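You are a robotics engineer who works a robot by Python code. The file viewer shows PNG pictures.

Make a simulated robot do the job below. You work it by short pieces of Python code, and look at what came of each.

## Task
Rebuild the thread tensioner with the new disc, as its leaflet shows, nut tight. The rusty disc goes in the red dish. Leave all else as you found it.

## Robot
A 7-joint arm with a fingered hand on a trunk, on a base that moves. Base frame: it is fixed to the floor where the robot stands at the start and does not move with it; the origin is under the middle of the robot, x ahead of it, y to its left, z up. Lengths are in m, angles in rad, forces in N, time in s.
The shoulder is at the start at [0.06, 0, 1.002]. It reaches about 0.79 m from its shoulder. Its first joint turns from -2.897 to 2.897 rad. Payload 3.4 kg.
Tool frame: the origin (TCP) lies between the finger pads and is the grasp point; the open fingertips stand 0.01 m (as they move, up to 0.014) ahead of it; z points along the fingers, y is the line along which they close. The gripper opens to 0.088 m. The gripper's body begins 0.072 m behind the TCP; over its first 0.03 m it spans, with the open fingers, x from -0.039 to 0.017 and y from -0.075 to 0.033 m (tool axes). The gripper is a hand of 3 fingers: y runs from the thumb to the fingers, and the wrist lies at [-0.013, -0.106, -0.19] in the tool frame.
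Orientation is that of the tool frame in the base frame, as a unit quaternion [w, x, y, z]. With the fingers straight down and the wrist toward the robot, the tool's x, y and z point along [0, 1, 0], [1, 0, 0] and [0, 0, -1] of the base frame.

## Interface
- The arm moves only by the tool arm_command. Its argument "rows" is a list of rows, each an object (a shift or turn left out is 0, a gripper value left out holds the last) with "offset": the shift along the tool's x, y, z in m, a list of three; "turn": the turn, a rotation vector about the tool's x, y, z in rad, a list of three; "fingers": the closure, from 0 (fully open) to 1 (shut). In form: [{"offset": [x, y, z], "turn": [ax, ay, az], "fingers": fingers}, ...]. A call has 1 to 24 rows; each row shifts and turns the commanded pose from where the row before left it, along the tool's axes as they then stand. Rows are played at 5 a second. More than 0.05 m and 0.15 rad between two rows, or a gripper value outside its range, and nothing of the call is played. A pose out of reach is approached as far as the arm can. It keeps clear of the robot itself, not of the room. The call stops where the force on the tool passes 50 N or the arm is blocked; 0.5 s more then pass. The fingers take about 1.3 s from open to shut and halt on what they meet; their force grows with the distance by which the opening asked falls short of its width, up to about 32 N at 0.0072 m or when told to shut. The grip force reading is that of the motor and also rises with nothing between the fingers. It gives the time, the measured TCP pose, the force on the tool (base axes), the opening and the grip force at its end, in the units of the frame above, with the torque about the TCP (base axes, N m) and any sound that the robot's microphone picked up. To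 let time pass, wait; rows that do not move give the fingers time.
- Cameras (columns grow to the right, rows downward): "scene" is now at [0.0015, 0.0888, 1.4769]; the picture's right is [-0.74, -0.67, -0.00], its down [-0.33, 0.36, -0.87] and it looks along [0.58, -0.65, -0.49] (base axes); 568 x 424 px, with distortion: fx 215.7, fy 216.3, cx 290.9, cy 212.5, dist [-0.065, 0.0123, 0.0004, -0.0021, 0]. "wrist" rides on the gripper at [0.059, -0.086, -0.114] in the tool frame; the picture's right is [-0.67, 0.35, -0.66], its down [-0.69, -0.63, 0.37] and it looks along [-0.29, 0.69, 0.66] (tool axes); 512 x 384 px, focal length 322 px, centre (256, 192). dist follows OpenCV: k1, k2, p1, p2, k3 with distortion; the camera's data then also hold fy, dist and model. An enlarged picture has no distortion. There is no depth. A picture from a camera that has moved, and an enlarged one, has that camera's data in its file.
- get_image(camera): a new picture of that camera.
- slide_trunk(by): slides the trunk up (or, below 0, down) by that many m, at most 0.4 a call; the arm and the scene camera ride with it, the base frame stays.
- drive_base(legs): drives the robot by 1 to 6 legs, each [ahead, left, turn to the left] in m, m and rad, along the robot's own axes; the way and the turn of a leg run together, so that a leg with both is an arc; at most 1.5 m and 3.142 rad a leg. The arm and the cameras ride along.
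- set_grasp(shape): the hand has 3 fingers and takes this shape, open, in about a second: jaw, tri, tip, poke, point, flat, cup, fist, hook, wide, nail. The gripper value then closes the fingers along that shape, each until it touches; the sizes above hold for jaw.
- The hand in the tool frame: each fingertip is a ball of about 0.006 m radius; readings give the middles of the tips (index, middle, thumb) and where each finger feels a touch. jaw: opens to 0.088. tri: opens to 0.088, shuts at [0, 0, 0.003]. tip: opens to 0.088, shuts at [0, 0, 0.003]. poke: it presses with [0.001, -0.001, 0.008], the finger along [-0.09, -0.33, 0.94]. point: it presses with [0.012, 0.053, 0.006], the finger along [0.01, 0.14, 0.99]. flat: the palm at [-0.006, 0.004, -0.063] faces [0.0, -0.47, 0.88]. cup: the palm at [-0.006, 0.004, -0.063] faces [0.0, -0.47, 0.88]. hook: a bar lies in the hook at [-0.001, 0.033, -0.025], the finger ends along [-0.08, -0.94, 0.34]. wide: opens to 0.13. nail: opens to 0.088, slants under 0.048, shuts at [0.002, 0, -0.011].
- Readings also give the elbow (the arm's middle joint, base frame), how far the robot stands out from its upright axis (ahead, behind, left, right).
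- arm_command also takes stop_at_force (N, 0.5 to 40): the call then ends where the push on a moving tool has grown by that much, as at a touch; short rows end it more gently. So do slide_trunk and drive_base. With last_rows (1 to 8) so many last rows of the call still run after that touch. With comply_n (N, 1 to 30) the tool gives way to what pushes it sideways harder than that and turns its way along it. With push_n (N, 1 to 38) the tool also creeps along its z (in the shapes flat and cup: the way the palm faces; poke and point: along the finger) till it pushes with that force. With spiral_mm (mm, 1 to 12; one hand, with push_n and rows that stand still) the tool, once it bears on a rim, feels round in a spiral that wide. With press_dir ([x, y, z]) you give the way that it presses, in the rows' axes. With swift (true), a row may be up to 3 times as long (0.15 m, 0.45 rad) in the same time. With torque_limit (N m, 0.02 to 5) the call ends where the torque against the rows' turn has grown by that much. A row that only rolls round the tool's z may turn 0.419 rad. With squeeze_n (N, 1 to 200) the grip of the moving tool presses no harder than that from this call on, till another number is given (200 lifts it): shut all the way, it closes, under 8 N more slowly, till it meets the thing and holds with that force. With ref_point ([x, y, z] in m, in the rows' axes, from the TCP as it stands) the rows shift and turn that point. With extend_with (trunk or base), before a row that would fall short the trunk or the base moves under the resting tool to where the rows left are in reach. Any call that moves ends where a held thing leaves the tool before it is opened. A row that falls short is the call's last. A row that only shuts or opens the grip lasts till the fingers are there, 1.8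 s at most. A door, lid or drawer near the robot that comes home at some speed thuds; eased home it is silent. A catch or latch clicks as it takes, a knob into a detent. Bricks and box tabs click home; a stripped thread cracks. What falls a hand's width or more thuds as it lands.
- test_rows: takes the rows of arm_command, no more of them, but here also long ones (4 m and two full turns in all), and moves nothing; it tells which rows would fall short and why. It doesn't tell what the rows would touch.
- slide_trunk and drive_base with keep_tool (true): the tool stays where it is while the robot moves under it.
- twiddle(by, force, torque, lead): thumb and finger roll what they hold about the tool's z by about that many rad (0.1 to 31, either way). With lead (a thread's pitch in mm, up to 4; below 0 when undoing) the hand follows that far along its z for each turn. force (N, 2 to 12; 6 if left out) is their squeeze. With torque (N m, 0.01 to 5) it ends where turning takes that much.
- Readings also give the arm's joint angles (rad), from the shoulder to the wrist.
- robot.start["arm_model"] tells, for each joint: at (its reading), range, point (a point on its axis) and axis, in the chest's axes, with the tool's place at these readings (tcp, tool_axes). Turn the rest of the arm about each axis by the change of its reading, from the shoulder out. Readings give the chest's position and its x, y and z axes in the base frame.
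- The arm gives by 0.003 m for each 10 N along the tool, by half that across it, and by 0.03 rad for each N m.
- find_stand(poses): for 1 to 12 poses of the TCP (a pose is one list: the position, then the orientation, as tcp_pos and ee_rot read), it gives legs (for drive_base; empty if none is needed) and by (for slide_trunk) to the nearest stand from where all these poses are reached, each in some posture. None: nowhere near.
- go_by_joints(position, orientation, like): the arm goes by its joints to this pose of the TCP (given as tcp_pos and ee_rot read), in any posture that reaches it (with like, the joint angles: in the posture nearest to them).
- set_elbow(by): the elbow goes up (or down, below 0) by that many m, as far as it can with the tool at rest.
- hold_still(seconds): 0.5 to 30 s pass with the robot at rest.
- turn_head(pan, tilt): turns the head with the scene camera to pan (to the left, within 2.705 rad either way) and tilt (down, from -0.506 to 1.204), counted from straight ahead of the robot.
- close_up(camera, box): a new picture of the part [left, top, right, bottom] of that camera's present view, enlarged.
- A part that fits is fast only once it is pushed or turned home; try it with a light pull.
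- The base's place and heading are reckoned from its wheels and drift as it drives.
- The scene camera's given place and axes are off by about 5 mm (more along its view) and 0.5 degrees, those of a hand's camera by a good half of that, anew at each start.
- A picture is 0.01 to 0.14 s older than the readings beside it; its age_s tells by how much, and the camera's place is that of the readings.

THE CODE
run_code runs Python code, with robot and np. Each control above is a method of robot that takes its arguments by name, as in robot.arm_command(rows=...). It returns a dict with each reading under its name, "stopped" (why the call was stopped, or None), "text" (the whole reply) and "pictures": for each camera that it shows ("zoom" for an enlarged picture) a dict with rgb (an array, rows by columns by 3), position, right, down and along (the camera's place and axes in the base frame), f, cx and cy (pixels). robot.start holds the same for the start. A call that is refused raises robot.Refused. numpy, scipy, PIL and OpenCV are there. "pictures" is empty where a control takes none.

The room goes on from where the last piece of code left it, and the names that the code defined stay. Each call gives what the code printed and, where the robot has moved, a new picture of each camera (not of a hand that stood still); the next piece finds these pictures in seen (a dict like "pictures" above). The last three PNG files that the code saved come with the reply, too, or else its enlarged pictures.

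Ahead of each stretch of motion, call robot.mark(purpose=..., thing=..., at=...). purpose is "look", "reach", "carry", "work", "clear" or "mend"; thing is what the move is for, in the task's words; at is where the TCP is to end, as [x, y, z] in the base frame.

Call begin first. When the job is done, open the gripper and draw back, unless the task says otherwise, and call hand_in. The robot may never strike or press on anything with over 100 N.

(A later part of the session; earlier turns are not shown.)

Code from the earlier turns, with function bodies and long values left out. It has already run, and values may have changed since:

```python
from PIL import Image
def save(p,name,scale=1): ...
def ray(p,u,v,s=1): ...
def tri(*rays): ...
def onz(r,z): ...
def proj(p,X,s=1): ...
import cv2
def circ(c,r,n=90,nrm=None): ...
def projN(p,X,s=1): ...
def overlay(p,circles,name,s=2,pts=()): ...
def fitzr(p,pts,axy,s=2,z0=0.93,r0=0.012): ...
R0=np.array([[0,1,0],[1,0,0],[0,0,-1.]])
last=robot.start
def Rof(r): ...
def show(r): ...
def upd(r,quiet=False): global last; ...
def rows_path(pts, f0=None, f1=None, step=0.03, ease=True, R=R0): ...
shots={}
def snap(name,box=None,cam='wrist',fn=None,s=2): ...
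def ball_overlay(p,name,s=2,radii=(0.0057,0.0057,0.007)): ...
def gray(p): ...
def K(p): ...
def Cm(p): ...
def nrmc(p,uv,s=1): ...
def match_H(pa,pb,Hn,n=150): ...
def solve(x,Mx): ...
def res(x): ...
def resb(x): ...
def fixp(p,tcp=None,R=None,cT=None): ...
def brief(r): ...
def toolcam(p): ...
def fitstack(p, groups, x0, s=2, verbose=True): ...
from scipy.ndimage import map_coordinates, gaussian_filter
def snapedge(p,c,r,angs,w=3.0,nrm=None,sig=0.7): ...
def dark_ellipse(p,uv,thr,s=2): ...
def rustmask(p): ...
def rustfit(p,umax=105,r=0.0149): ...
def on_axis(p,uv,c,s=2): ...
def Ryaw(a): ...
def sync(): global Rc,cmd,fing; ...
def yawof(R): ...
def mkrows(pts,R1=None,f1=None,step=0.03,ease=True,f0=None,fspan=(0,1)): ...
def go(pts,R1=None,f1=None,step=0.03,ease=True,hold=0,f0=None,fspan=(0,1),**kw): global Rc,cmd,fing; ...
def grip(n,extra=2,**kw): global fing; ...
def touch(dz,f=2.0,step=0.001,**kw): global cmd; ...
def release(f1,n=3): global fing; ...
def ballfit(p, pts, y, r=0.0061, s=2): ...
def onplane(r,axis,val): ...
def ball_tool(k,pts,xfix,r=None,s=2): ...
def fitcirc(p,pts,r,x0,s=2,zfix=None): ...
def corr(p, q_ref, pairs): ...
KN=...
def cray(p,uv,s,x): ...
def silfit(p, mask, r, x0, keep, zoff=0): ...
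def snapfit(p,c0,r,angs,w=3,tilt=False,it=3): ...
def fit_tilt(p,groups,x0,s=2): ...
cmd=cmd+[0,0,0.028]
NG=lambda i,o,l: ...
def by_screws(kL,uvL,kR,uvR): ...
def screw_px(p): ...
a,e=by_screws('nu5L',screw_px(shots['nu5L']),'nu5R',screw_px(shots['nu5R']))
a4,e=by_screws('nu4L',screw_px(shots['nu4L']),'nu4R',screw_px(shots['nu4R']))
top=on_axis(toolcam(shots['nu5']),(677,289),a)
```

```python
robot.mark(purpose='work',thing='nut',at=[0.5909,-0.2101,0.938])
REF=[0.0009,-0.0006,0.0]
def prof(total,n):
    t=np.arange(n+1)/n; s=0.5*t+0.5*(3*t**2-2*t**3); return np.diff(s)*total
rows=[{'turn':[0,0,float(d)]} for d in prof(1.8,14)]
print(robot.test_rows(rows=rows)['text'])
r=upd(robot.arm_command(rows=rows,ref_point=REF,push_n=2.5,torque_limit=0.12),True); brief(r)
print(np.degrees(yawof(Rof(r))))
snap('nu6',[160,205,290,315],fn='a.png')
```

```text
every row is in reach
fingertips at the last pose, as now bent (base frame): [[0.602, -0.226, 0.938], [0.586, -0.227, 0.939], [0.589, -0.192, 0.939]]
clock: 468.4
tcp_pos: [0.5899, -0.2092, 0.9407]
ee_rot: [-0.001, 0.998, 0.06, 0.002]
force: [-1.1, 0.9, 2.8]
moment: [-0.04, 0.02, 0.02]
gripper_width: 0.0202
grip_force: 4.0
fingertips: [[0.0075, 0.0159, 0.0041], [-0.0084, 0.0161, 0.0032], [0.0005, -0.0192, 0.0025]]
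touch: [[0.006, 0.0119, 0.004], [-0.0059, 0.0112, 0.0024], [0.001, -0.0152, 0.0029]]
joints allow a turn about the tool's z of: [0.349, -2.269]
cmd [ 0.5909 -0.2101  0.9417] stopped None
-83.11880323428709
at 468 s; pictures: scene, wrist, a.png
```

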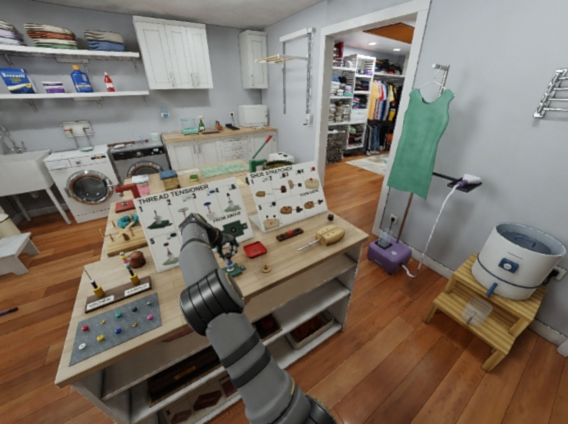

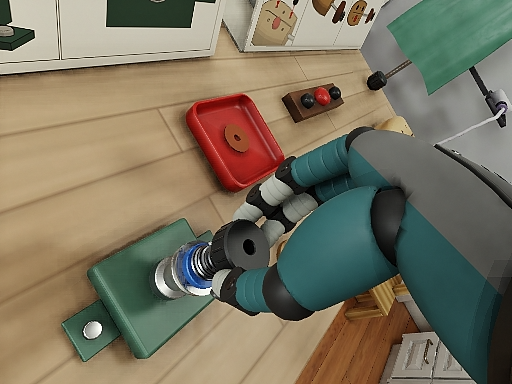

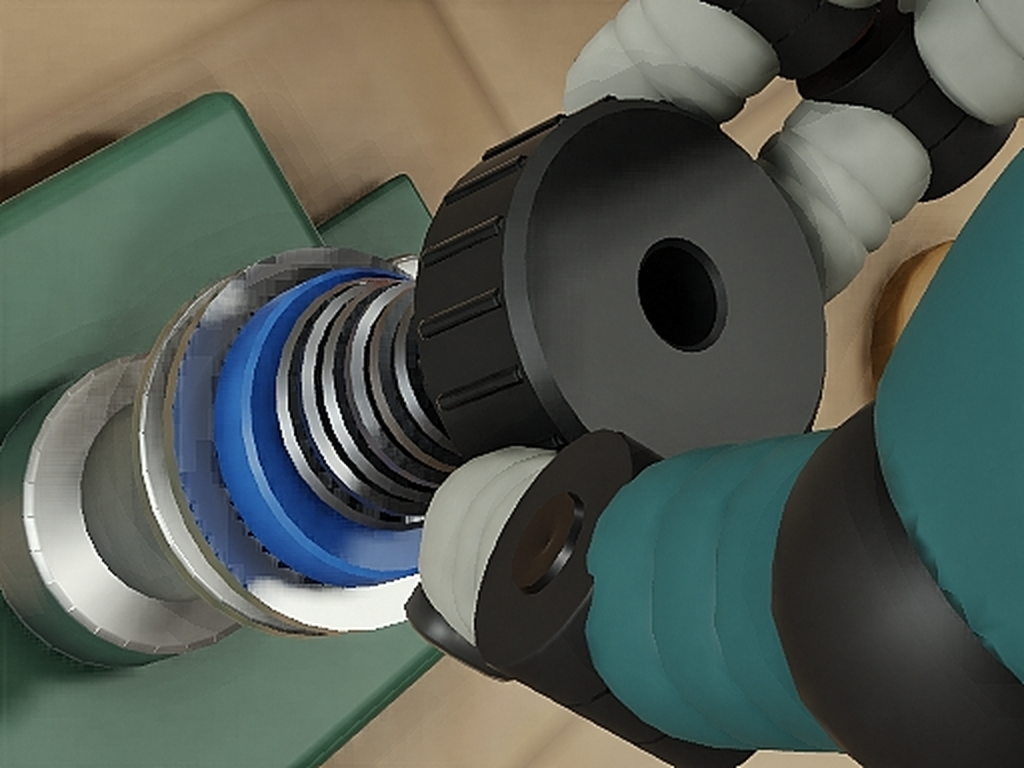

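```python
r=upd(robot.arm_command(rows=[{'offset':[0,0,-0.0013]}]*2+[{'offset':[0,0,0]}]*3),True); brief(r)
snap('nu7',[160,205,290,315],fn='a.png')
```

```text
clock: 469.4
tcp_pos: [0.5898, -0.2106, 0.9415]
ee_rot: [0.0, 0.998, 0.06, 0.002]
force: [-2.5, 0.7, -1.4]
mean force: [-2.21, 1.32, 0.41]
moment: [-0.01, -0.02, 0.0]
gripper_width: 0.0198
grip_force: 4.1
fingertips: [[0.0075, 0.0159, 0.0041], [-0.0084, 0.0161, 0.0032], [0.0005, -0.0192, 0.0025]]
touch: [[0.0065, 0.0116, 0.0041], [-0.0054, 0.0105, 0.003], [0.0008, -0.0147, 0.0031]]
joints allow a turn about the tool's z of: [0.349, -2.269]
cmd [ 0.5909 -0.2101  0.9417] stopped None
at 469 s; pictures: scene, wrist, a.png
```

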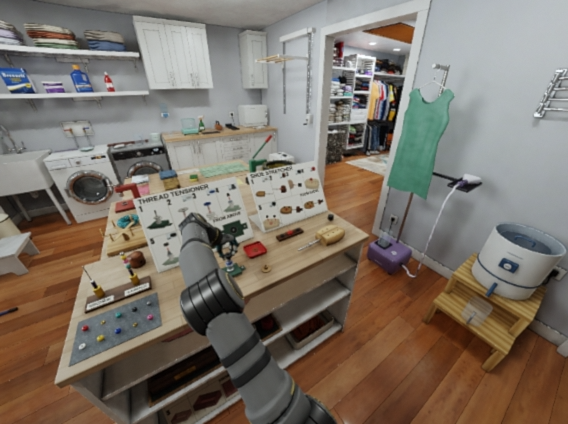

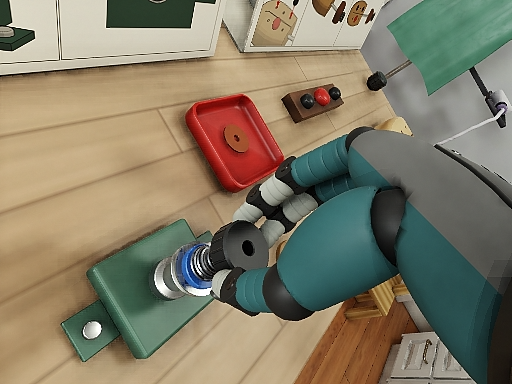

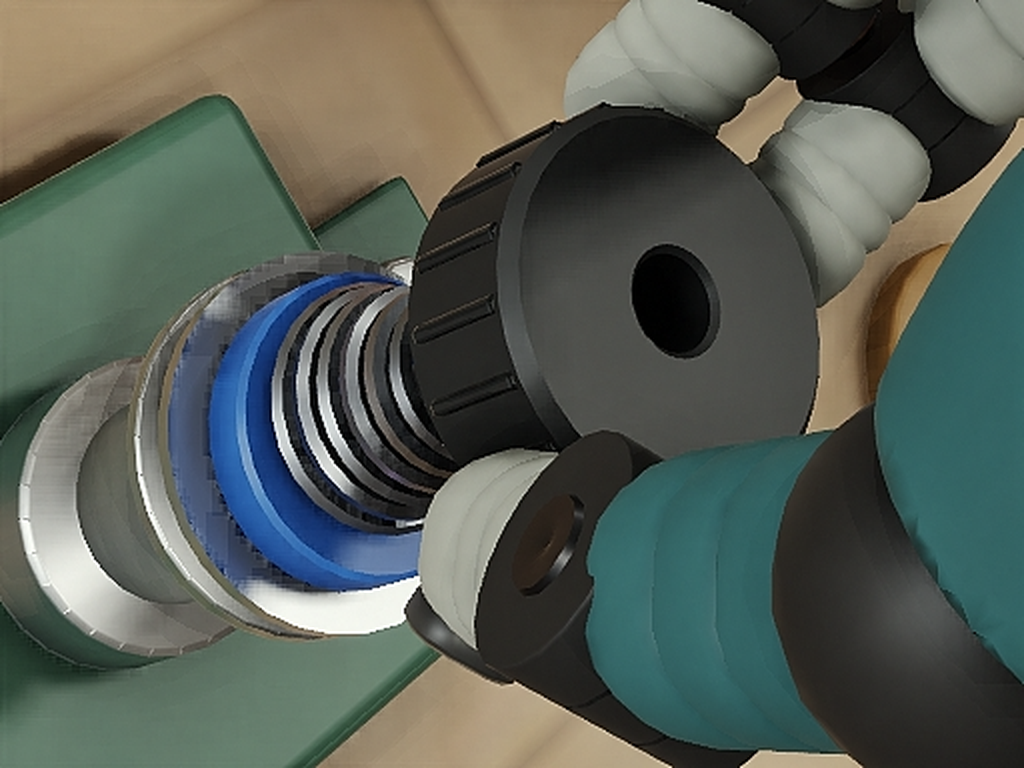

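```python
REF=[0.0007,-0.0002,0.0]
def back(shift=(0,0,0),ang=1.8):
    d=prof(-ang,8)
    rows=[{'fingers':0.6}]+[{'turn':[0,0,float(x)]} for x in d]
    rows[1]['offset']=list(map(float,shift))
    # rows that shift as well may turn 0.15 rad at most
    rows=[{'fingers':0.6},{'offset':list(map(float,shift)),'turn':[0,0,-0.1]}]+[{'turn':[0,0,float(x)]} for x in prof(-(ang-0.1),7)]
    r=upd(robot.arm_command(rows=rows,ref_point=REF),True); return r
def hole_px(p):
    g=gaussian_filter(gray(p).astype(float),1.0); sub=g[100:200,290:390]
    thr=sub.min()+0.35*(np.median(sub)-sub.min()); m=(sub<thr).astype(np.uint8)
    c=max(cv2.findContours(m,cv2.RETR_EXTERNAL,cv2.CHAIN_APPROX_NONE)[0],key=len); e=cv2.fitEllipse(c)
    return np.array([(e[0][0]+290)*2+.5,(e[0][1]+100)*2+.5])
hb=np.array([677,289])-hole_px(shots['nu5']); print('hole bias',hb)
def measure(k,fn=None):
    snap(k,[160,205,290,315],fn=fn); snap(k+'L',[95,190,180,254]); snap(k+'R',[135,320,220,384])
    a,e=by_screws(k+'L',screw_px(shots[k+'L']),k+'R',screw_px(shots[k+'R']))
    top=on_axis(toolcam(shots[k]),hole_px(shots[k])+hb,a)
    print(k,'post',a,'nut top',top,'over post %.1f mm'%((top[2]-a[2])*1e3),'yaw %.1f'%np.degrees(yawof(Rof(last))))
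    return a,top
r=back((-0.0005,-0.0004,0.0005)); brief(r)
a,top=measure('st1','a.png')
```

```text
hole bias [ 5.8385 -0.491 ]
clock: 472.9
tcp_pos: [0.5902, -0.2109, 0.9418]
ee_rot: [-0.001, 0.573, 0.819, -0.001]
force: [0.2, 0.1, 0.5]
moment: [-0.01, -0.02, 0.03]
gripper_width: 0.0318
grip_force: 0.2
fingertips: [[0.0083, 0.0243, 0.0046], [-0.0078, 0.0227, 0.0028], [0.0003, -0.0243, 0.0028]]
joints allow a turn about the tool's z of: [2.094, -0.524]
cmd [ 0.5909 -0.2101  0.9417] stopped None
st1 post [-0.0007  0.0008 -0.0053] nut top [-0.0006  0.001   0.0043] over post 9.6 mm yaw 20.0
at 473 s; pictures: scene, wrist, a.png
```

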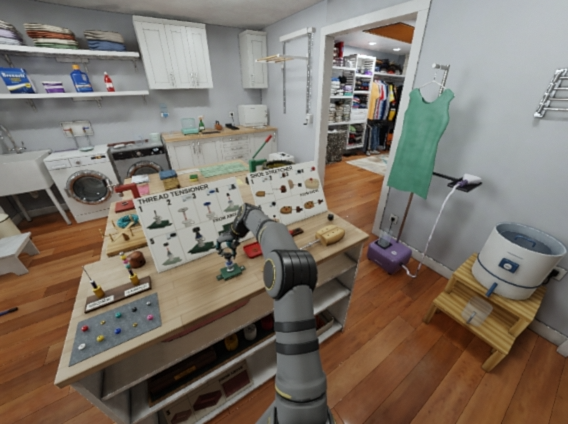

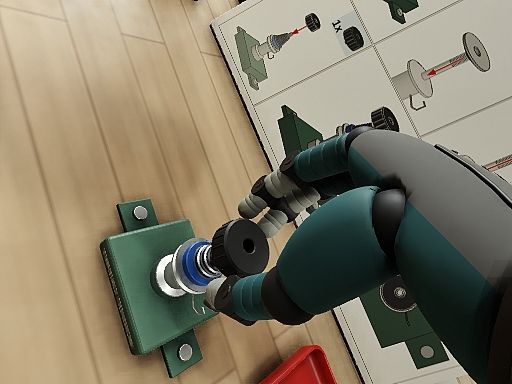

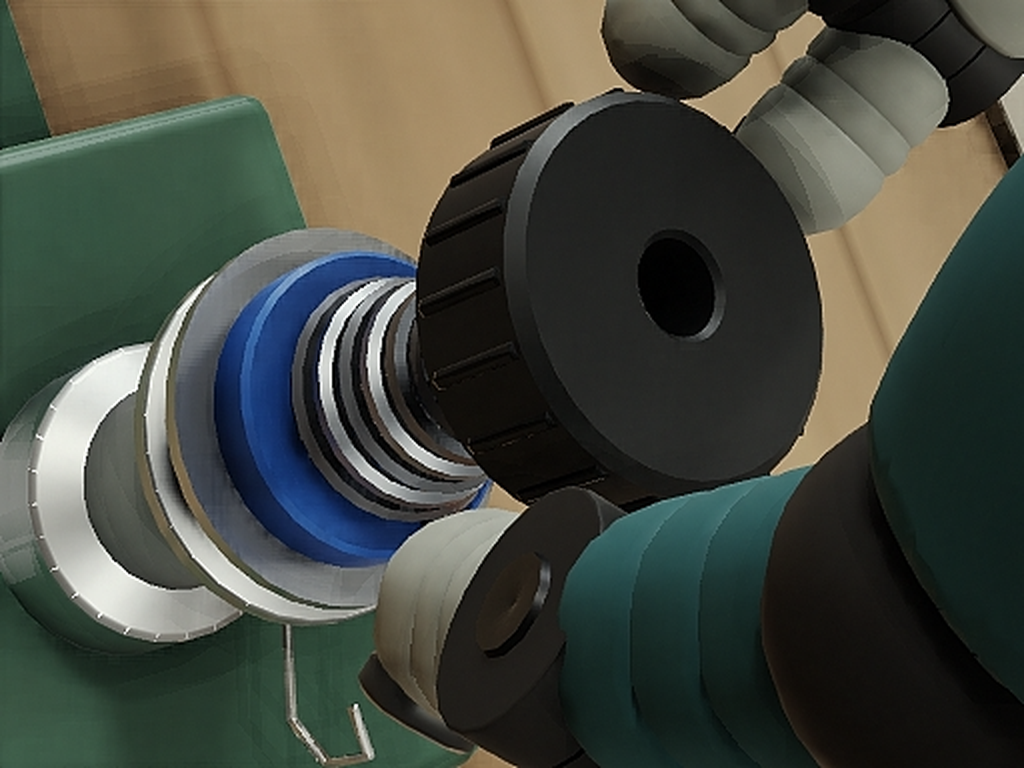

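```python
turned=1.8
def stroke(push=None,sq=4,lim=0.1,ang=1.8,n=12):
    global turned
    y0=yawof(Rof(last))
    r=upd(robot.arm_command(rows=[{'fingers':1.0}],squeeze_n=sq),True); g=r['grip_force']
    rows=[{'turn':[0,0,float(d)]} for d in prof(ang,n)]
    kw=dict(push_n=push) if push else {}
    r=upd(robot.arm_command(rows=rows,ref_point=REF,torque_limit=lim,**kw),True)
    dy=y0-yawof(Rof(r)); turned+=dy
    print('stroke %.2f total %.1f'%(dy,turned),'grip',g,r['grip_force'],'F',r['force'],'M',r['moment'],'z',r['tcp_pos'][2],'t',r['clock'],r['stopped'],[l for l in r['text'].split('\n') if l.startswith('heard')])
    return r,dy
r,dy=stroke(push=2)
if not r['stopped']:
    back((0,0,-0.0015),dy); a,top=measure('st2')
    r,dy=stroke(push=2)
    if not r['stopped']:
        back((0,0,-0.0010),dy); a,top=measure('st3','a.png')
```

```text
stroke 1.80 total 3.6 grip 3.3 3.9 F [2.3, -0.4, 2.1] M [0.02, 0.0, 0.03] z 0.9405 t 476.8 None []
st2 post [-0.0005  0.0013 -0.004 ] nut top [-0.0005  0.0014  0.0053] over post 9.3 mm yaw 19.8
stroke 1.79 total 5.4 grip 4.6 4.4 F [-1.1, 2.0, 2.2] M [0.02, -0.03, 0.0] z 0.9386 t 484.2 None []
st3 post [-0.0002  0.0005 -0.0024] nut top [-0.0002  0.0006  0.0065] over post 8.8 mm yaw 19.4
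at 487 s; pictures: scene, wrist, a.png
```

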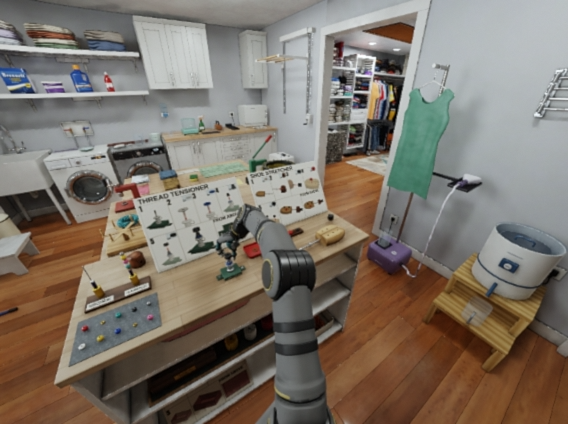

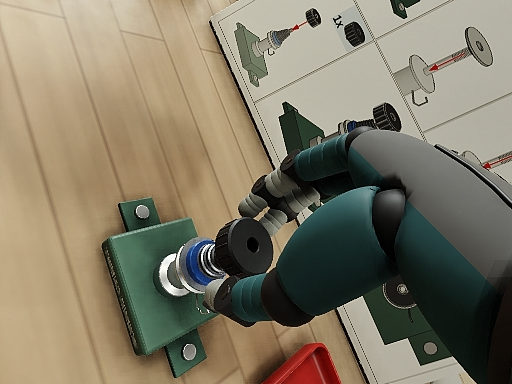

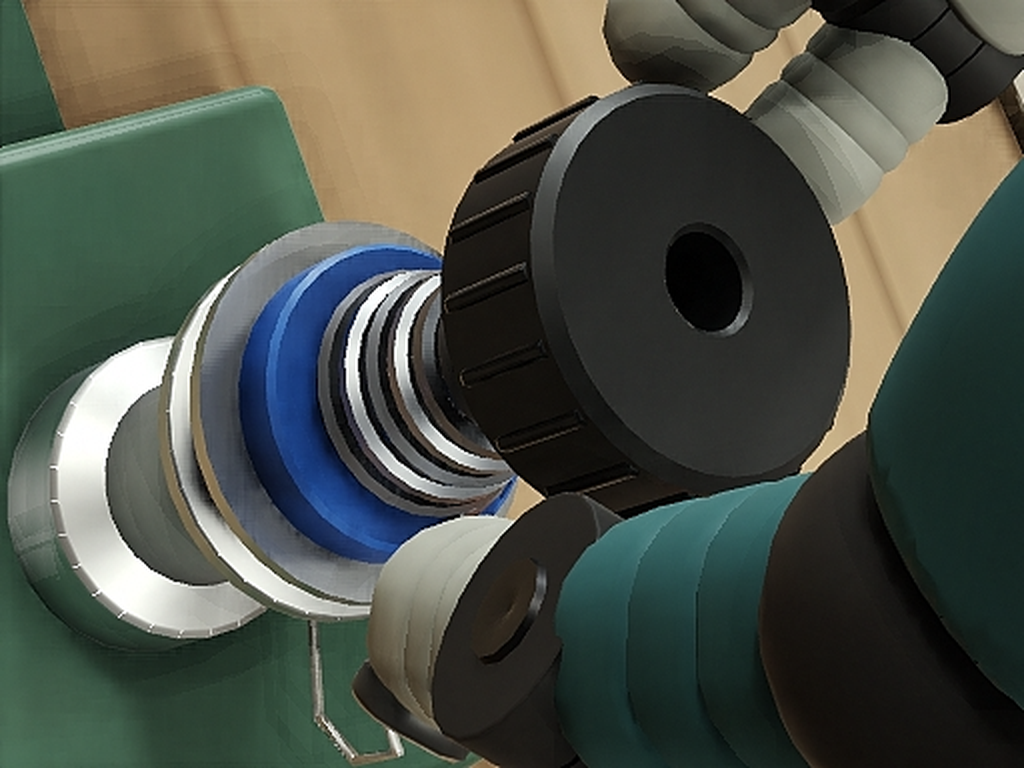

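```python
Rc=Rof(last)
r=upd(robot.arm_command(rows=[{'offset':(Rc.T@[0.0002,-0.0002,0.0033]).tolist()}]),True)
top=top-[0.0002,-0.0002,0.0033]
for i in range(4,9):
    r,dy=stroke()
    if r['stopped']: break
    err=np.array([top[0]+0.0004,top[1]-0.0007,top[2]-0.003])*0.7+[0,0,-0.0003]
    back(Rof(last).T@err,dy); a,top=measure('st%d'%i,'a.png')
```

```text
stroke 1.80 total 7.2 grip 4.1 3.6 F [-2.5, 1.7, 0.0] M [0.0, 0.02, -0.01] z 0.9419 t 492.2 None []
st4 post [-0.0008  0.0013 -0.0059] nut top [-0.0007  0.0015  0.0028] over post 8.7 mm yaw 19.4
stroke 1.79 total 9.0 grip 3.0 4.5 F [-1.9, 0.8, -0.9] M [-0.01, -0.02, 0.03] z 0.9414 t 499.2 None []
st5 post [ 0.0002 -0.0001 -0.0055] nut top [0.0003 0.0002 0.0029] over post 8.4 mm yaw 19.0
stroke 1.80 total 10.8 grip 3.6 3.0 F [0.6, 0.5, -0.4] M [0.01, 0.01, 0.06] z 0.9412 t 507.7 None []
st6 post [-0.0002  0.0022 -0.0048] nut top [-0.0001  0.0024  0.0035] over post 8.3 mm yaw 19.0
stroke 1.80 total 12.6 grip 3.0 4.2 F [-2.8, 1.3, 0.4] M [0.03, 0.01, 0.02] z 0.941 t 515.4 None []
st7 post [-0.0002 -0.0002 -0.0052] nut top [-0.0001  0.0001  0.0027] over post 7.8 mm yaw 19.2
stroke 1.80 total 14.4 grip 3.7 3.6 F [1.0, -1.0, 0.9] M [-0.02, -0.03, -0.01] z 0.9412 t 523.4 None []
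st8 post [-0.0017 -0.0006 -0.0037] nut top [-0.0016 -0.0004  0.0036] over post 7.3 mm yaw 19.5
at 527 s; pictures: scene, wrist, a.png
```

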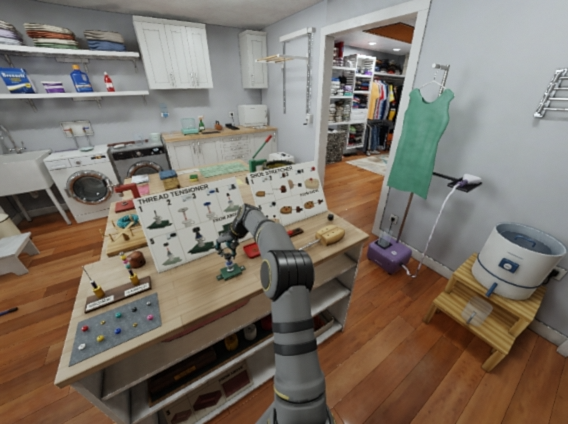

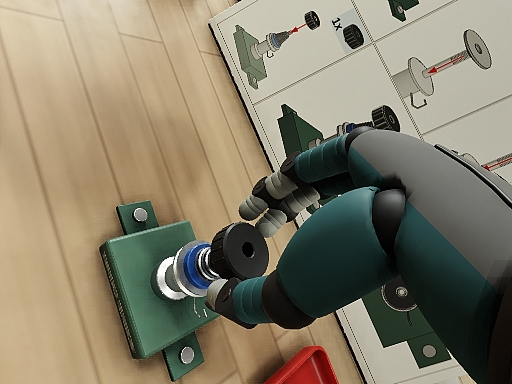

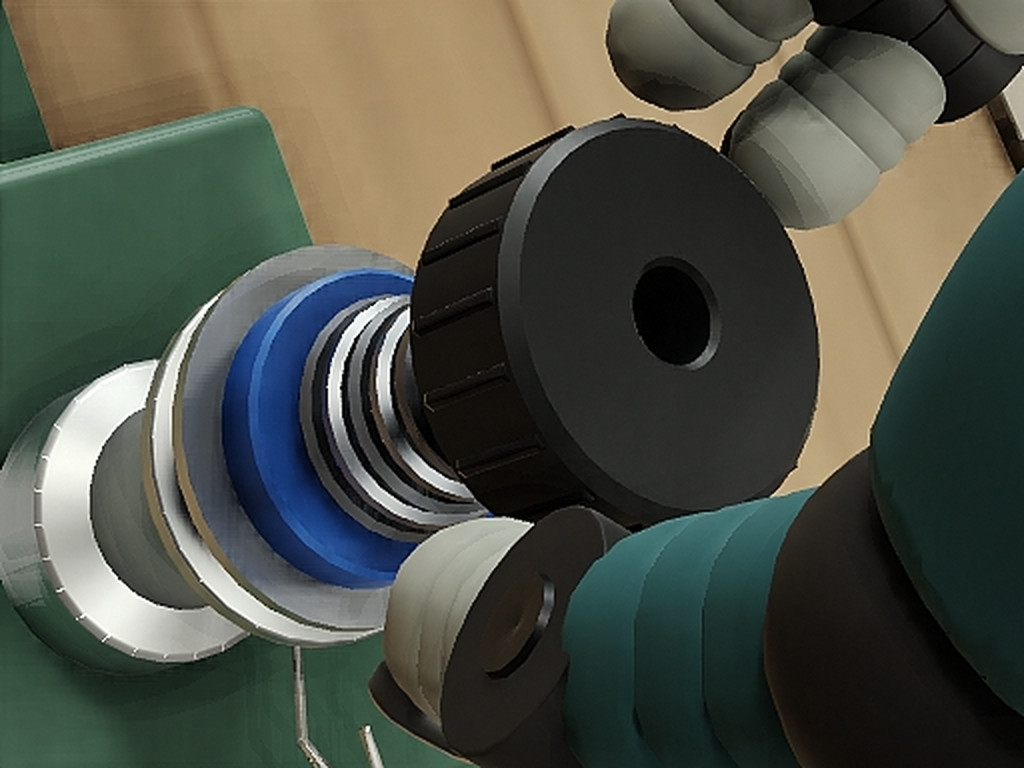

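```python
for i in range(9,14):
    r,dy=stroke(sq=8,lim=0.12)
    if r['stopped']: break
    err=np.array([top[0]+0.0004,top[1]-0.0005,top[2]-0.003])*0.35+[0,0,-0.0003]
    back(Rof(last).T@err,dy); a,top=measure('st%d'%i,'a.png')
```

```text
stroke 1.81 total 16.2 grip 8.3 8.7 F [1.5, -2.8, 0.6] M [-0.01, 0.0, 0.02] z 0.9401 t 531.0 None []
st9 post [-0.0012 -0.0001 -0.0039] nut top [-0.0012  0.0001  0.0034] over post 7.4 mm yaw 19.8
stroke 1.80 total 18.0 grip 7.4 8.0 F [-1.4, 0.2, 0.6] M [0.03, -0.01, -0.01] z 0.941 t 539.1 None []
st10 post [ 0.0004  0.0001 -0.004 ] nut top [0.0004 0.0001 0.0028] over post 6.8 mm yaw 19.8
stroke 1.80 total 19.8 grip 5.8 5.9 F [1.1, 0.2, -1.5] M [-0.01, 0.01, 0.06] z 0.9399 t 547.7 None []
st11 post [-0.0013  0.0003 -0.004 ] nut top [-0.0012  0.0006  0.0028] over post 6.8 mm yaw 19.8
stroke 1.80 total 21.6 grip 7.6 7.9 F [1.7, -1.7, 0.8] M [0.0, -0.01, 0.02] z 0.9398 t 555.5 None []
st12 post [ 0.0001  0.0005 -0.003 ] nut top [0.0001 0.0005 0.0033] over post 6.3 mm yaw 20.2
stroke 1.80 total 23.4 grip 5.3 5.2 F [0.2, -0.2, -0.5] M [-0.02, 0.0, 0.0] z 0.9392 t 562.9 None []
st13 post [ 0.0001  0.0002 -0.0028] nut top [0.0001 0.0003 0.0031] over post 5.9 mm yaw 20.4
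at 566 s; pictures: scene, wrist, a.png
```

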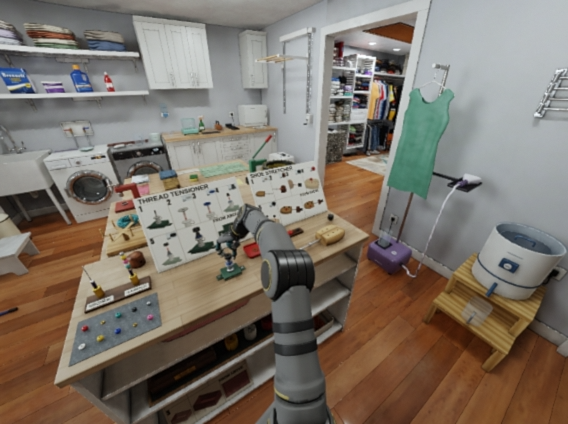

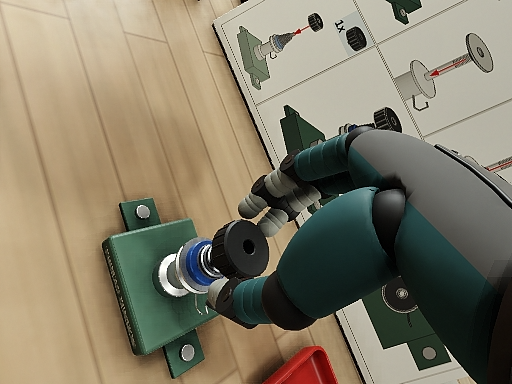

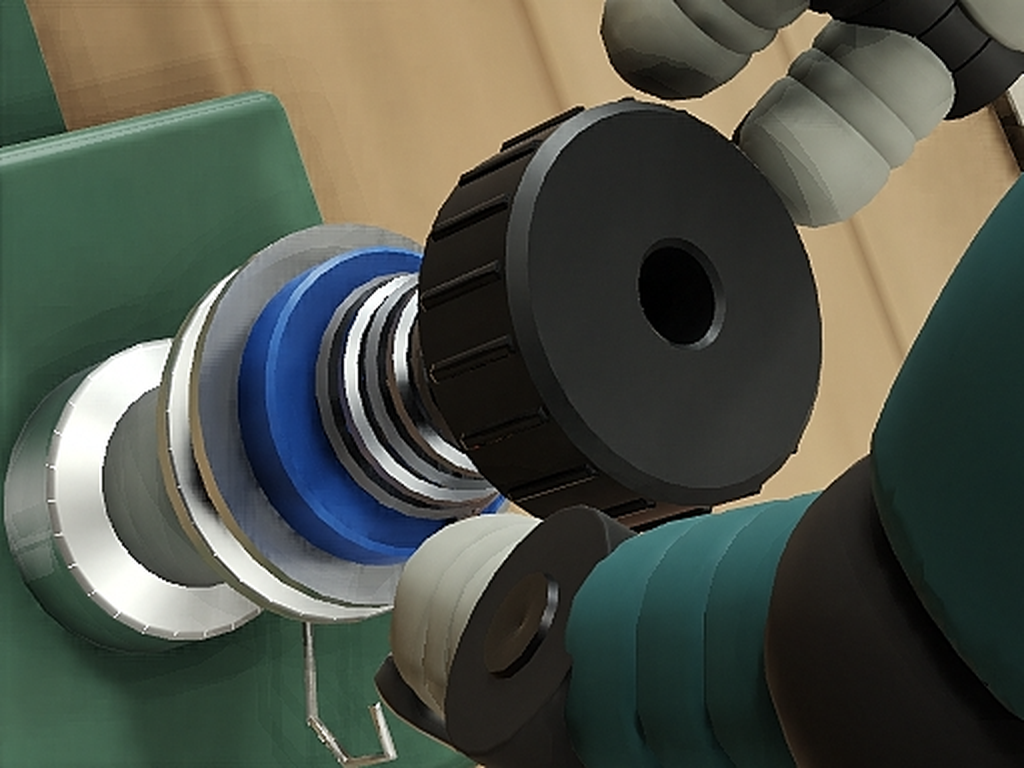

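```python
def stroke(sq=8,lim=0.12,ang=1.8,n=18):
    global turned
    y0=yawof(Rof(last))
    r=upd(robot.arm_command(rows=[{'fingers':1.0},{'offset':[0,0,0]}],squeeze_n=sq),True); g=r['grip_force']
    snap('pre',[160,205,290,315])
    r=upd(robot.arm_command(rows=[{'turn':[0,0,float(d)]} for d in prof(ang,n)],ref_point=REF,torque_limit=lim),True)
    snap('post',[160,205,290,315])
    dy=y0-yawof(Rof(r)); turned+=dy
    print('stroke %.2f total %.1f'%(dy,turned),'grip',g,r['grip_force'],'F',r['force'],'M',r['moment'],'z',r['tcp_pos'][2],'t',r['clock'],r['stopped'],[l for l in r['text'].split('\n') if l.startswith('heard')])
    return r,dy
for i in range(14,17):
    r,dy=stroke(sq=10)
    if r['stopped'] or abs(r['moment'][2])>0.07 or i==16: break
    err=np.array([top[0]+0.0004,top[1]-0.0005,top[2]-0.003])*0.35+[0,0,-0.0003]
    back(Rof(last).T@err,dy); a,top=measure('st%d'%i)
brief(r)
Image.fromarray(np.hstack([shots['pre']['rgb'][20:280,180:440],shots['post']['rgb'][20:280,180:440]])).resize((1300,650),Image.LANCZOS).save('a.png')
```

```text
stroke 1.80 total 25.2 grip 9.3 10.4 F [3.3, -2.8, 1.6] M [-0.04, 0.01, -0.01] z 0.9389 t 571.8 None []
st14 post [-0.0013  0.0009 -0.0024] nut top [-0.0013  0.0006  0.0037] over post 6.1 mm yaw 20.4
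stroke 1.79 total 27.0 grip 7.2 8.2 F [-2.2, -0.2, 0.5] M [-0.01, -0.01, 0.02] z 0.9392 t 580.7 None []
st15 post [-0.0005  0.0004 -0.0029] nut top [-0.0004  0.0006  0.0028] over post 5.7 mm yaw 20.0
stroke 1.80 total 28.8 grip 7.8 10.1 F [3.2, 1.6, -0.3] M [0.01, -0.03, 0.0] z 0.9385 t 589.6 None []
clock: 589.6
tcp_pos: [0.5902, -0.2086, 0.9385]
ee_rot: [0.001, 0.998, 0.061, -0.001]
force: [3.2, 1.6, -0.3]
moment: [0.01, -0.03, 0.0]
gripper_width: 0.0202
grip_force: 10.1
fingertips: [[0.0072, 0.0156, 0.0044], [-0.008, 0.0154, 0.0028], [-0.0001, -0.0172, 0.002]]
touch: [[0.0053, 0.0138, 0.0037], [-0.0062, 0.0127, 0.0027], [-0.0003, -0.0124, 0.002]]
joints allow a turn about the tool's z of: [0.349, -2.269]
cmd [ 0.5909 -0.2101  0.9417] stopped None
at 590 s; pictures: scene, wrist, a.png
```

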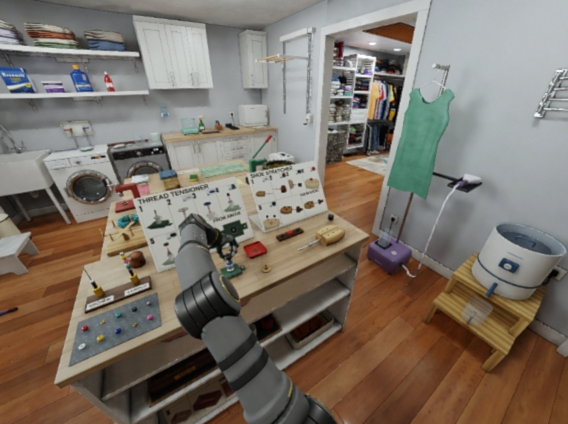

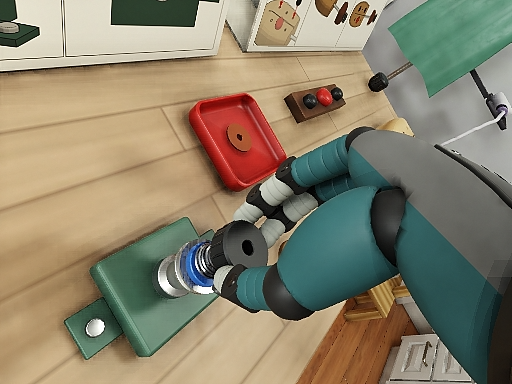

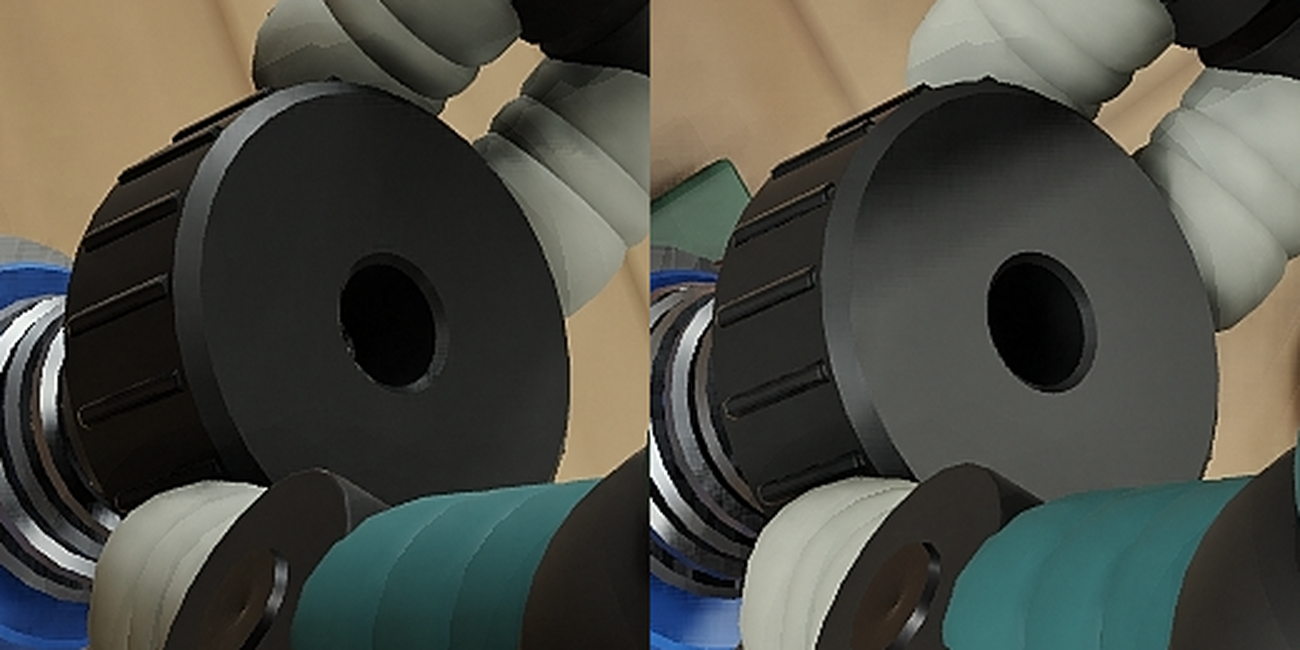

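```python
def pair():
    Image.fromarray(np.hstack([shots['pre']['rgb'][20:280,180:440],shots['post']['rgb'][20:280,180:440]])).resize((1300,650),Image.LANCZOS).save('a.png')
for i in range(16,18):
    err=np.array([top[0]+0.0004,top[1]-0.0005,top[2]-0.003])*0.35+[0,0,-0.0003]
    back(Rof(last).T@err,dy); a,top=measure('st%d'%i)
    r,dy=stroke(sq=10)
    if r['stopped'] or abs(r['moment'][2])>0.07: break
brief(r); pair()
```

```text
st16 post [-0.0006  0.0005 -0.0023] nut top [-0.0006  0.0004  0.0032] over post 5.5 mm yaw 19.7
stroke 1.71 total 30.5 grip 9.7 9.6 F [1.2, 1.6, -0.2] M [0.02, 0.0, 0.06] z 0.9383 t 599.6 stopped in row 18: the torque grew by the amount asked; the commanded pose is now the measured one []
clock: 599.6
tcp_pos: [0.5897, -0.2093, 0.9383]
ee_rot: [0.0, 0.995, 0.1, 0.0]
force: [1.2, 1.6, -0.2]
moment: [0.02, 0.0, 0.06]
gripper_width: 0.0205
grip_force: 9.6
fingertips: [[0.0066, 0.0168, 0.0027], [-0.0069, 0.0155, 0.0032], [0.0, -0.0167, 0.0035]]
touch: [[0.0056, 0.015, 0.0031], [-0.0058, 0.0128, 0.0024], [0.0, -0.013, 0.003]]
joints allow a turn about the tool's z of: [0.349, -2.094]
stopped in row 18: the torque grew by the amount asked; the commanded pose is now the measured one
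cmd [ 0.5909 -0.2101  0.9417] stopped stopped in row 18: the torque grew by the amount asked; the commanded pose is now the measured one
at 600 s; pictures: scene, wrist, a.png
```

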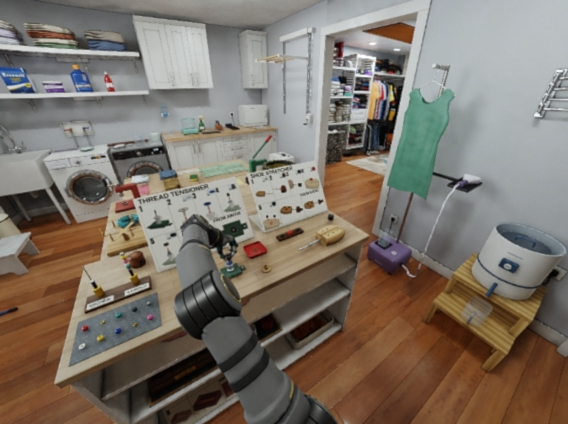

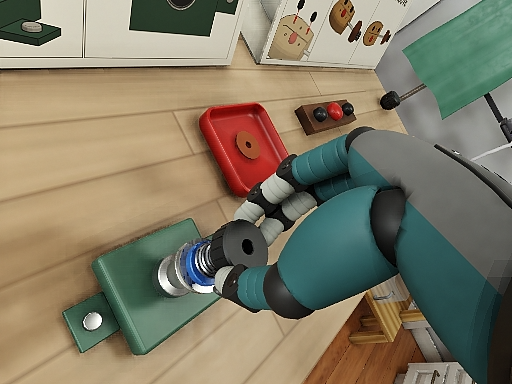

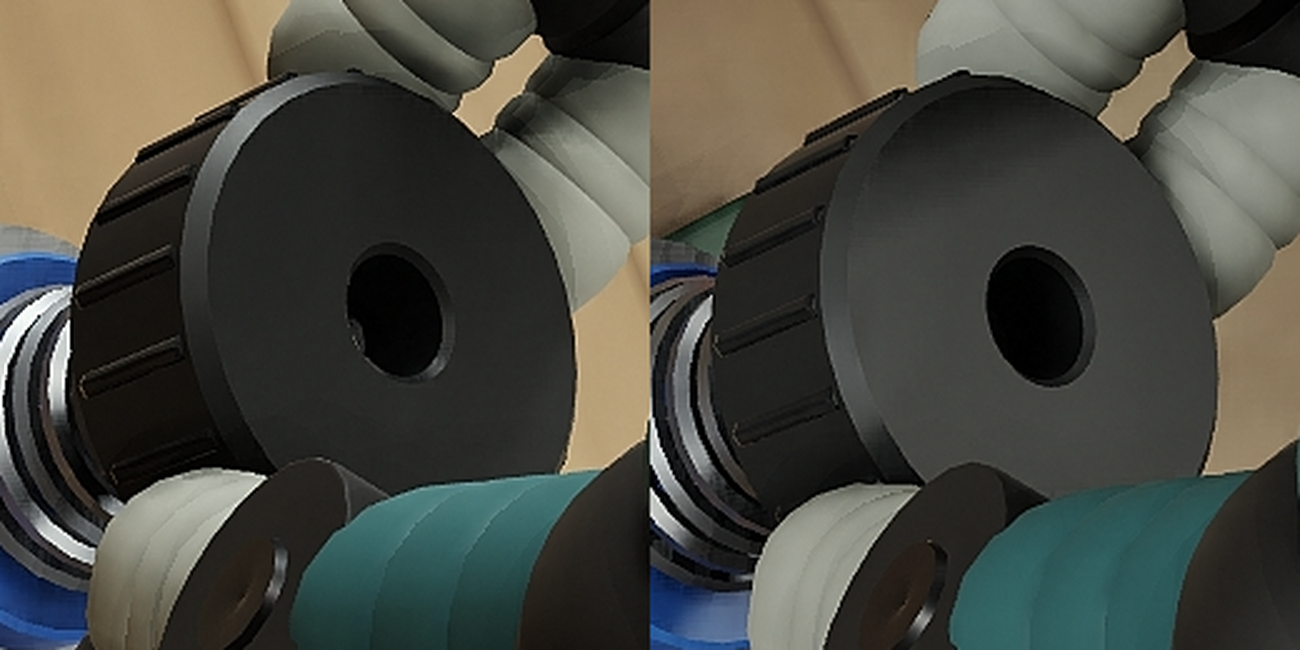

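```python
snap('tg0',[190,200,300,300])
y0=yawof(Rof(last))
r=upd(robot.arm_command(rows=[{'offset':[0,0,0]}]*3,squeeze_n=15),True); brief(r)
r=upd(robot.arm_command(rows=[{'turn':[0,0,0.025]}]*10,ref_point=REF,torque_limit=0.14),True); brief(r)
print('turned',y0-yawof(Rof(r)))
snap('tg1',[190,200,300,300])
Image.fromarray(np.hstack([shots['tg0']['rgb'][50:330,100:380],shots['tg1']['rgb'][50:330,100:380]])).resize((1400,700),Image.LANCZOS).save('a.png')
```

```text
clock: 600.2
tcp_pos: [0.5897, -0.2092, 0.9382]
ee_rot: [0.0, 0.995, 0.101, 0.0]
force: [0.9, 0.8, -0.3]
mean force: [1.32, 0.9, 0.12]
moment: [0.02, -0.05, 0.07]
gripper_width: 0.02
grip_force: 14.6
fingertips: [[0.0066, 0.0168, 0.0027], [-0.0069, 0.0155, 0.0032], [-0.0001, -0.0158, 0.0017]]
touch: [[0.0047, 0.0137, 0.0031], [-0.0044, 0.0128, 0.0031], [0.0008, -0.0131, 0.0017]]
joints allow a turn about the tool's z of: [0.349, -2.094]
cmd [ 0.5909 -0.2101  0.9417] stopped None
clock: 602.6
tcp_pos: [0.5899, -0.2091, 0.938]
ee_rot: [0.0, 1.0, -0.02, 0.0]
force: [1.4, 1.3, -0.2]
moment: [0.01, -0.01, 0.18]
gripper_width: 0.0196
grip_force: 15.2
fingertips: [[0.0071, 0.016, 0.0036], [-0.0069, 0.0155, 0.0032], [-0.0012, -0.017, 0.0034]]
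touch: [[0.0055, 0.0143, 0.0035], [-0.0056, 0.013, 0.0033], [0.0006, -0.0124, 0.0023]]
joints allow a turn about the tool's z of: [0.175, -2.443]
cmd [ 0.5909 -0.2101  0.9417] stopped None
turned 0.24032699772215116
at 603 s; pictures: scene, wrist, a.png
```

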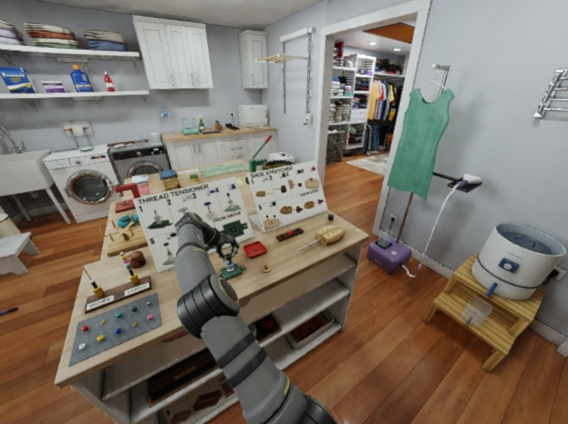

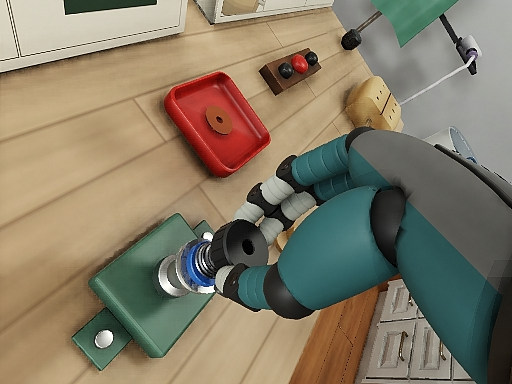

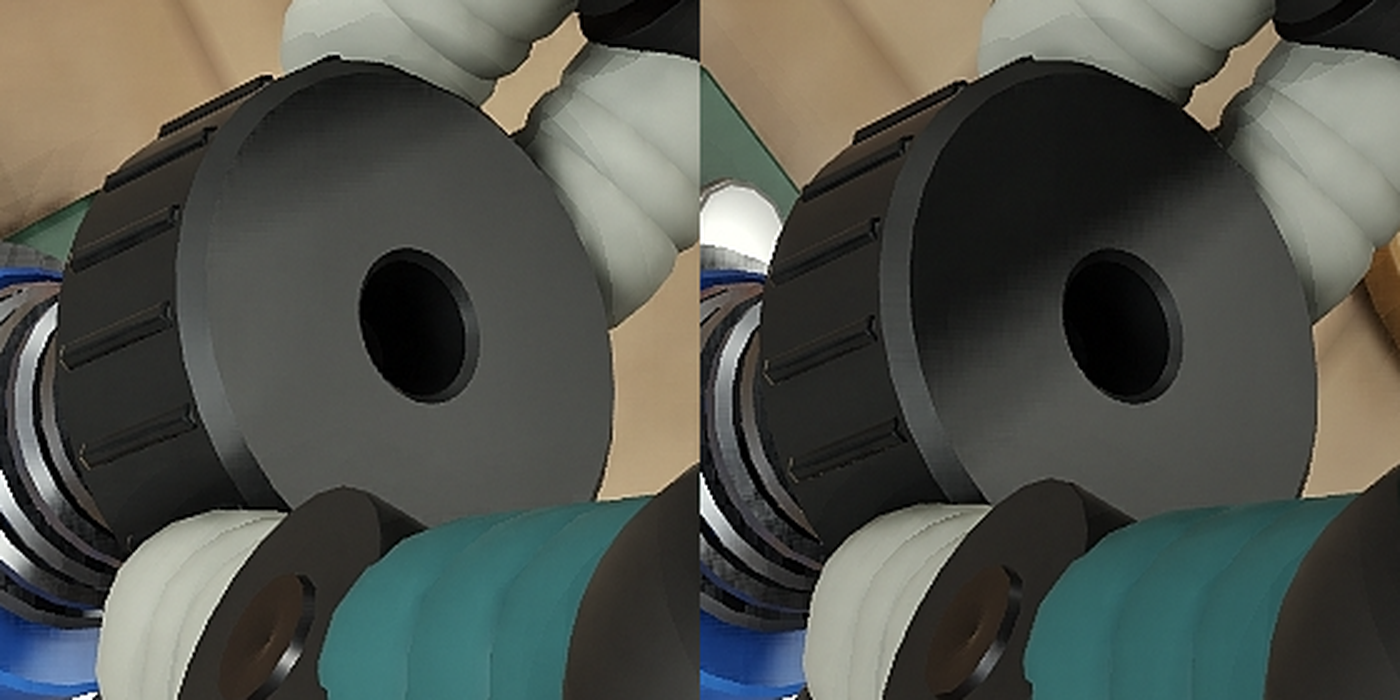

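```python
y0=yawof(Rof(last))
rows=[{'turn':[0,0,0.02]}]*8
print(robot.test_rows(rows=rows)['text'])
r=upd(robot.arm_command(rows=rows,ref_point=REF,torque_limit=0.12,squeeze_n=17),True); brief(r)
print('turned',y0-yawof(Rof(r)))
snap('tg2',[190,200,300,300])
Image.fromarray(np.hstack([shots['tg1']['rgb'][50:330,100:380],shots['tg2']['rgb'][50:330,100:380]])).resize((1400,700),Image.LANCZOS).save('a.png')
```

```text
every row is in reach
fingertips at the last pose, as now bent (base frame): [[0.593, -0.226, 0.936], [0.579, -0.223, 0.936], [0.592, -0.192, 0.936]]
clock: 604.9
tcp_pos: [0.5902, -0.2093, 0.938]
ee_rot: [0.001, 0.995, -0.1, -0.001]
force: [1.7, 1.0, -1.1]
moment: [0.03, 0.04, 0.19]
gripper_width: 0.0192
grip_force: 17.2
fingertips: [[0.0071, 0.016, 0.0036], [-0.0069, 0.0155, 0.0032], [-0.0012, -0.017, 0.0034]]
touch: [[0.0056, 0.0126, 0.0025], [-0.0059, 0.0114, 0.0029], [-0.0002, -0.0138, 0.0031]]
joints allow a turn about the tool's z of: [0.0, -2.618]
cmd [ 0.5909 -0.2101  0.9417] stopped None
turned 0.16033570187676816
at 605 s; pictures: scene, wrist, a.png
```

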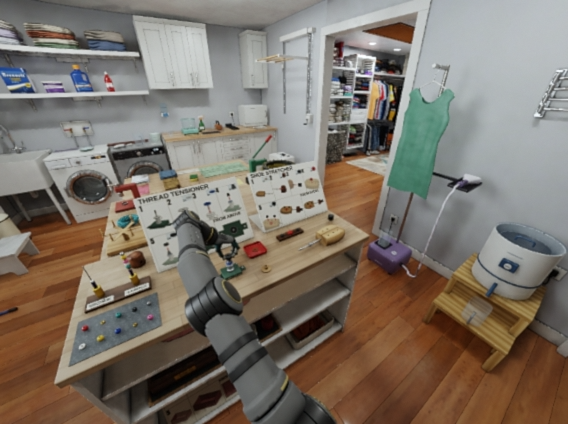

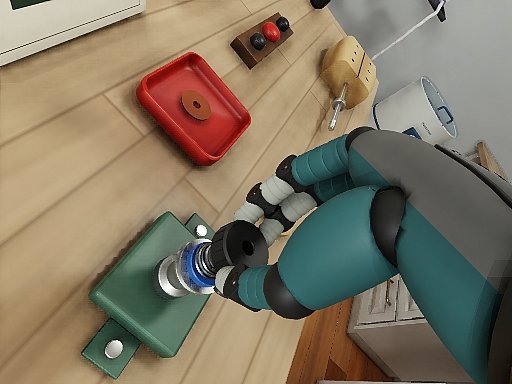

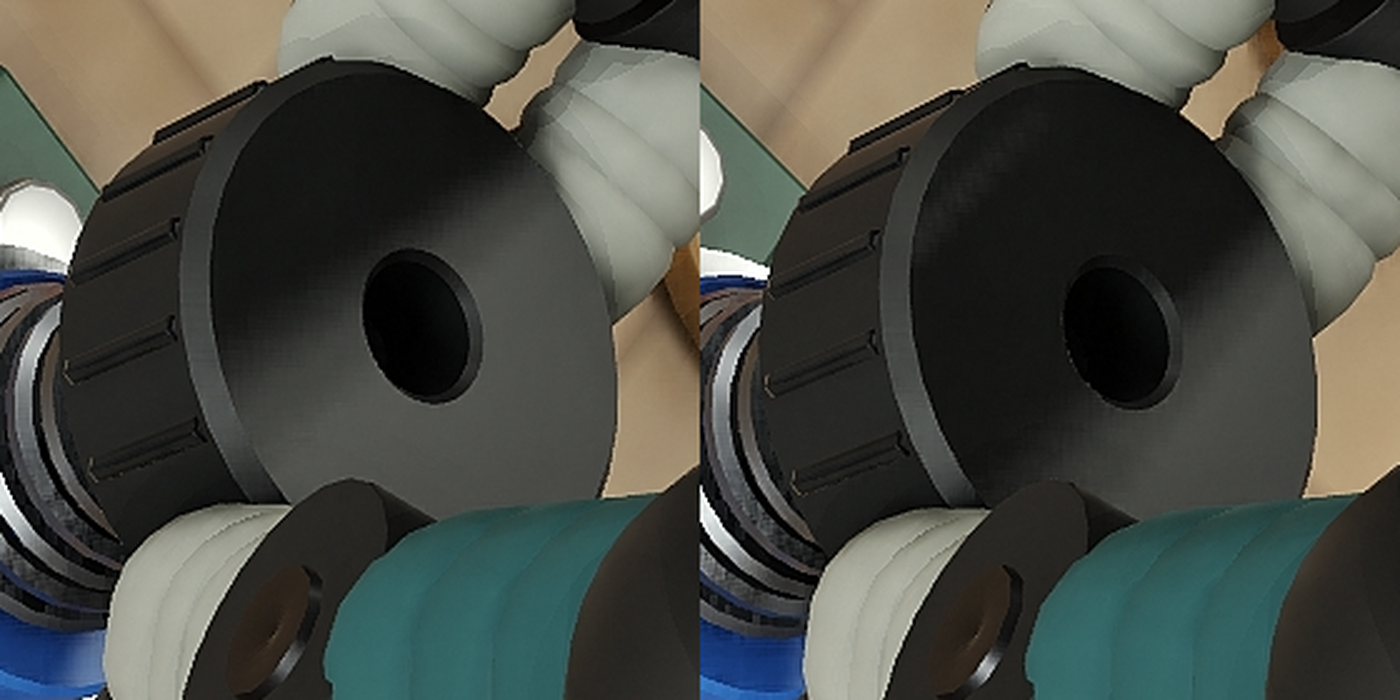

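```python
robot.mark(purpose='clear',thing='nut',at=[0.582,-0.2095,0.985])
r=upd(robot.arm_command(rows=[{'fingers':0.5}]),True); fing=0.5
sync(); cmd[:2]=[0.5903,-0.2098]
go([cmd+[0,0,0.02],[0.582,-0.2097,0.9849]],R1=R0,f1=0.45,step=0.01)
snap('f_ten',[142,222,228,300],fn='a.png'); snap('f_scr',[70,205,155,269]); snap('f_th',[160,275,245,339]); snap('f_all')
Image.fromarray(np.hstack([shots['h0_ten']['rgb'][110:240,290:420],shots['f_ten']['rgb'][110:240,290:420]])).resize((1560,780),Image.LANCZOS).point(lambda v:min(255,v*2.5)).save('b.png')
```

```text
clock: 610.9
tcp_pos: [0.5821, -0.2083, 0.9859]
ee_rot: [0.0, 0.708, 0.706, 0.001]
force: [0.4, 0.3, 0.2]
moment: [-0.01, 0.02, 0.04]
gripper_width: 0.0483
grip_force: 0.2
fingertips: [[0.0065, 0.0298, 0.0032], [-0.0067, 0.0303, 0.0026], [-0.0001, -0.0308, 0.0027]]
joints allow a turn about the tool's z of: [1.745, -0.698]
cmd [ 0.582  -0.2097  0.9849] stopped None
at 611 s; pictures: scene, wrist, a.png, b.png
```

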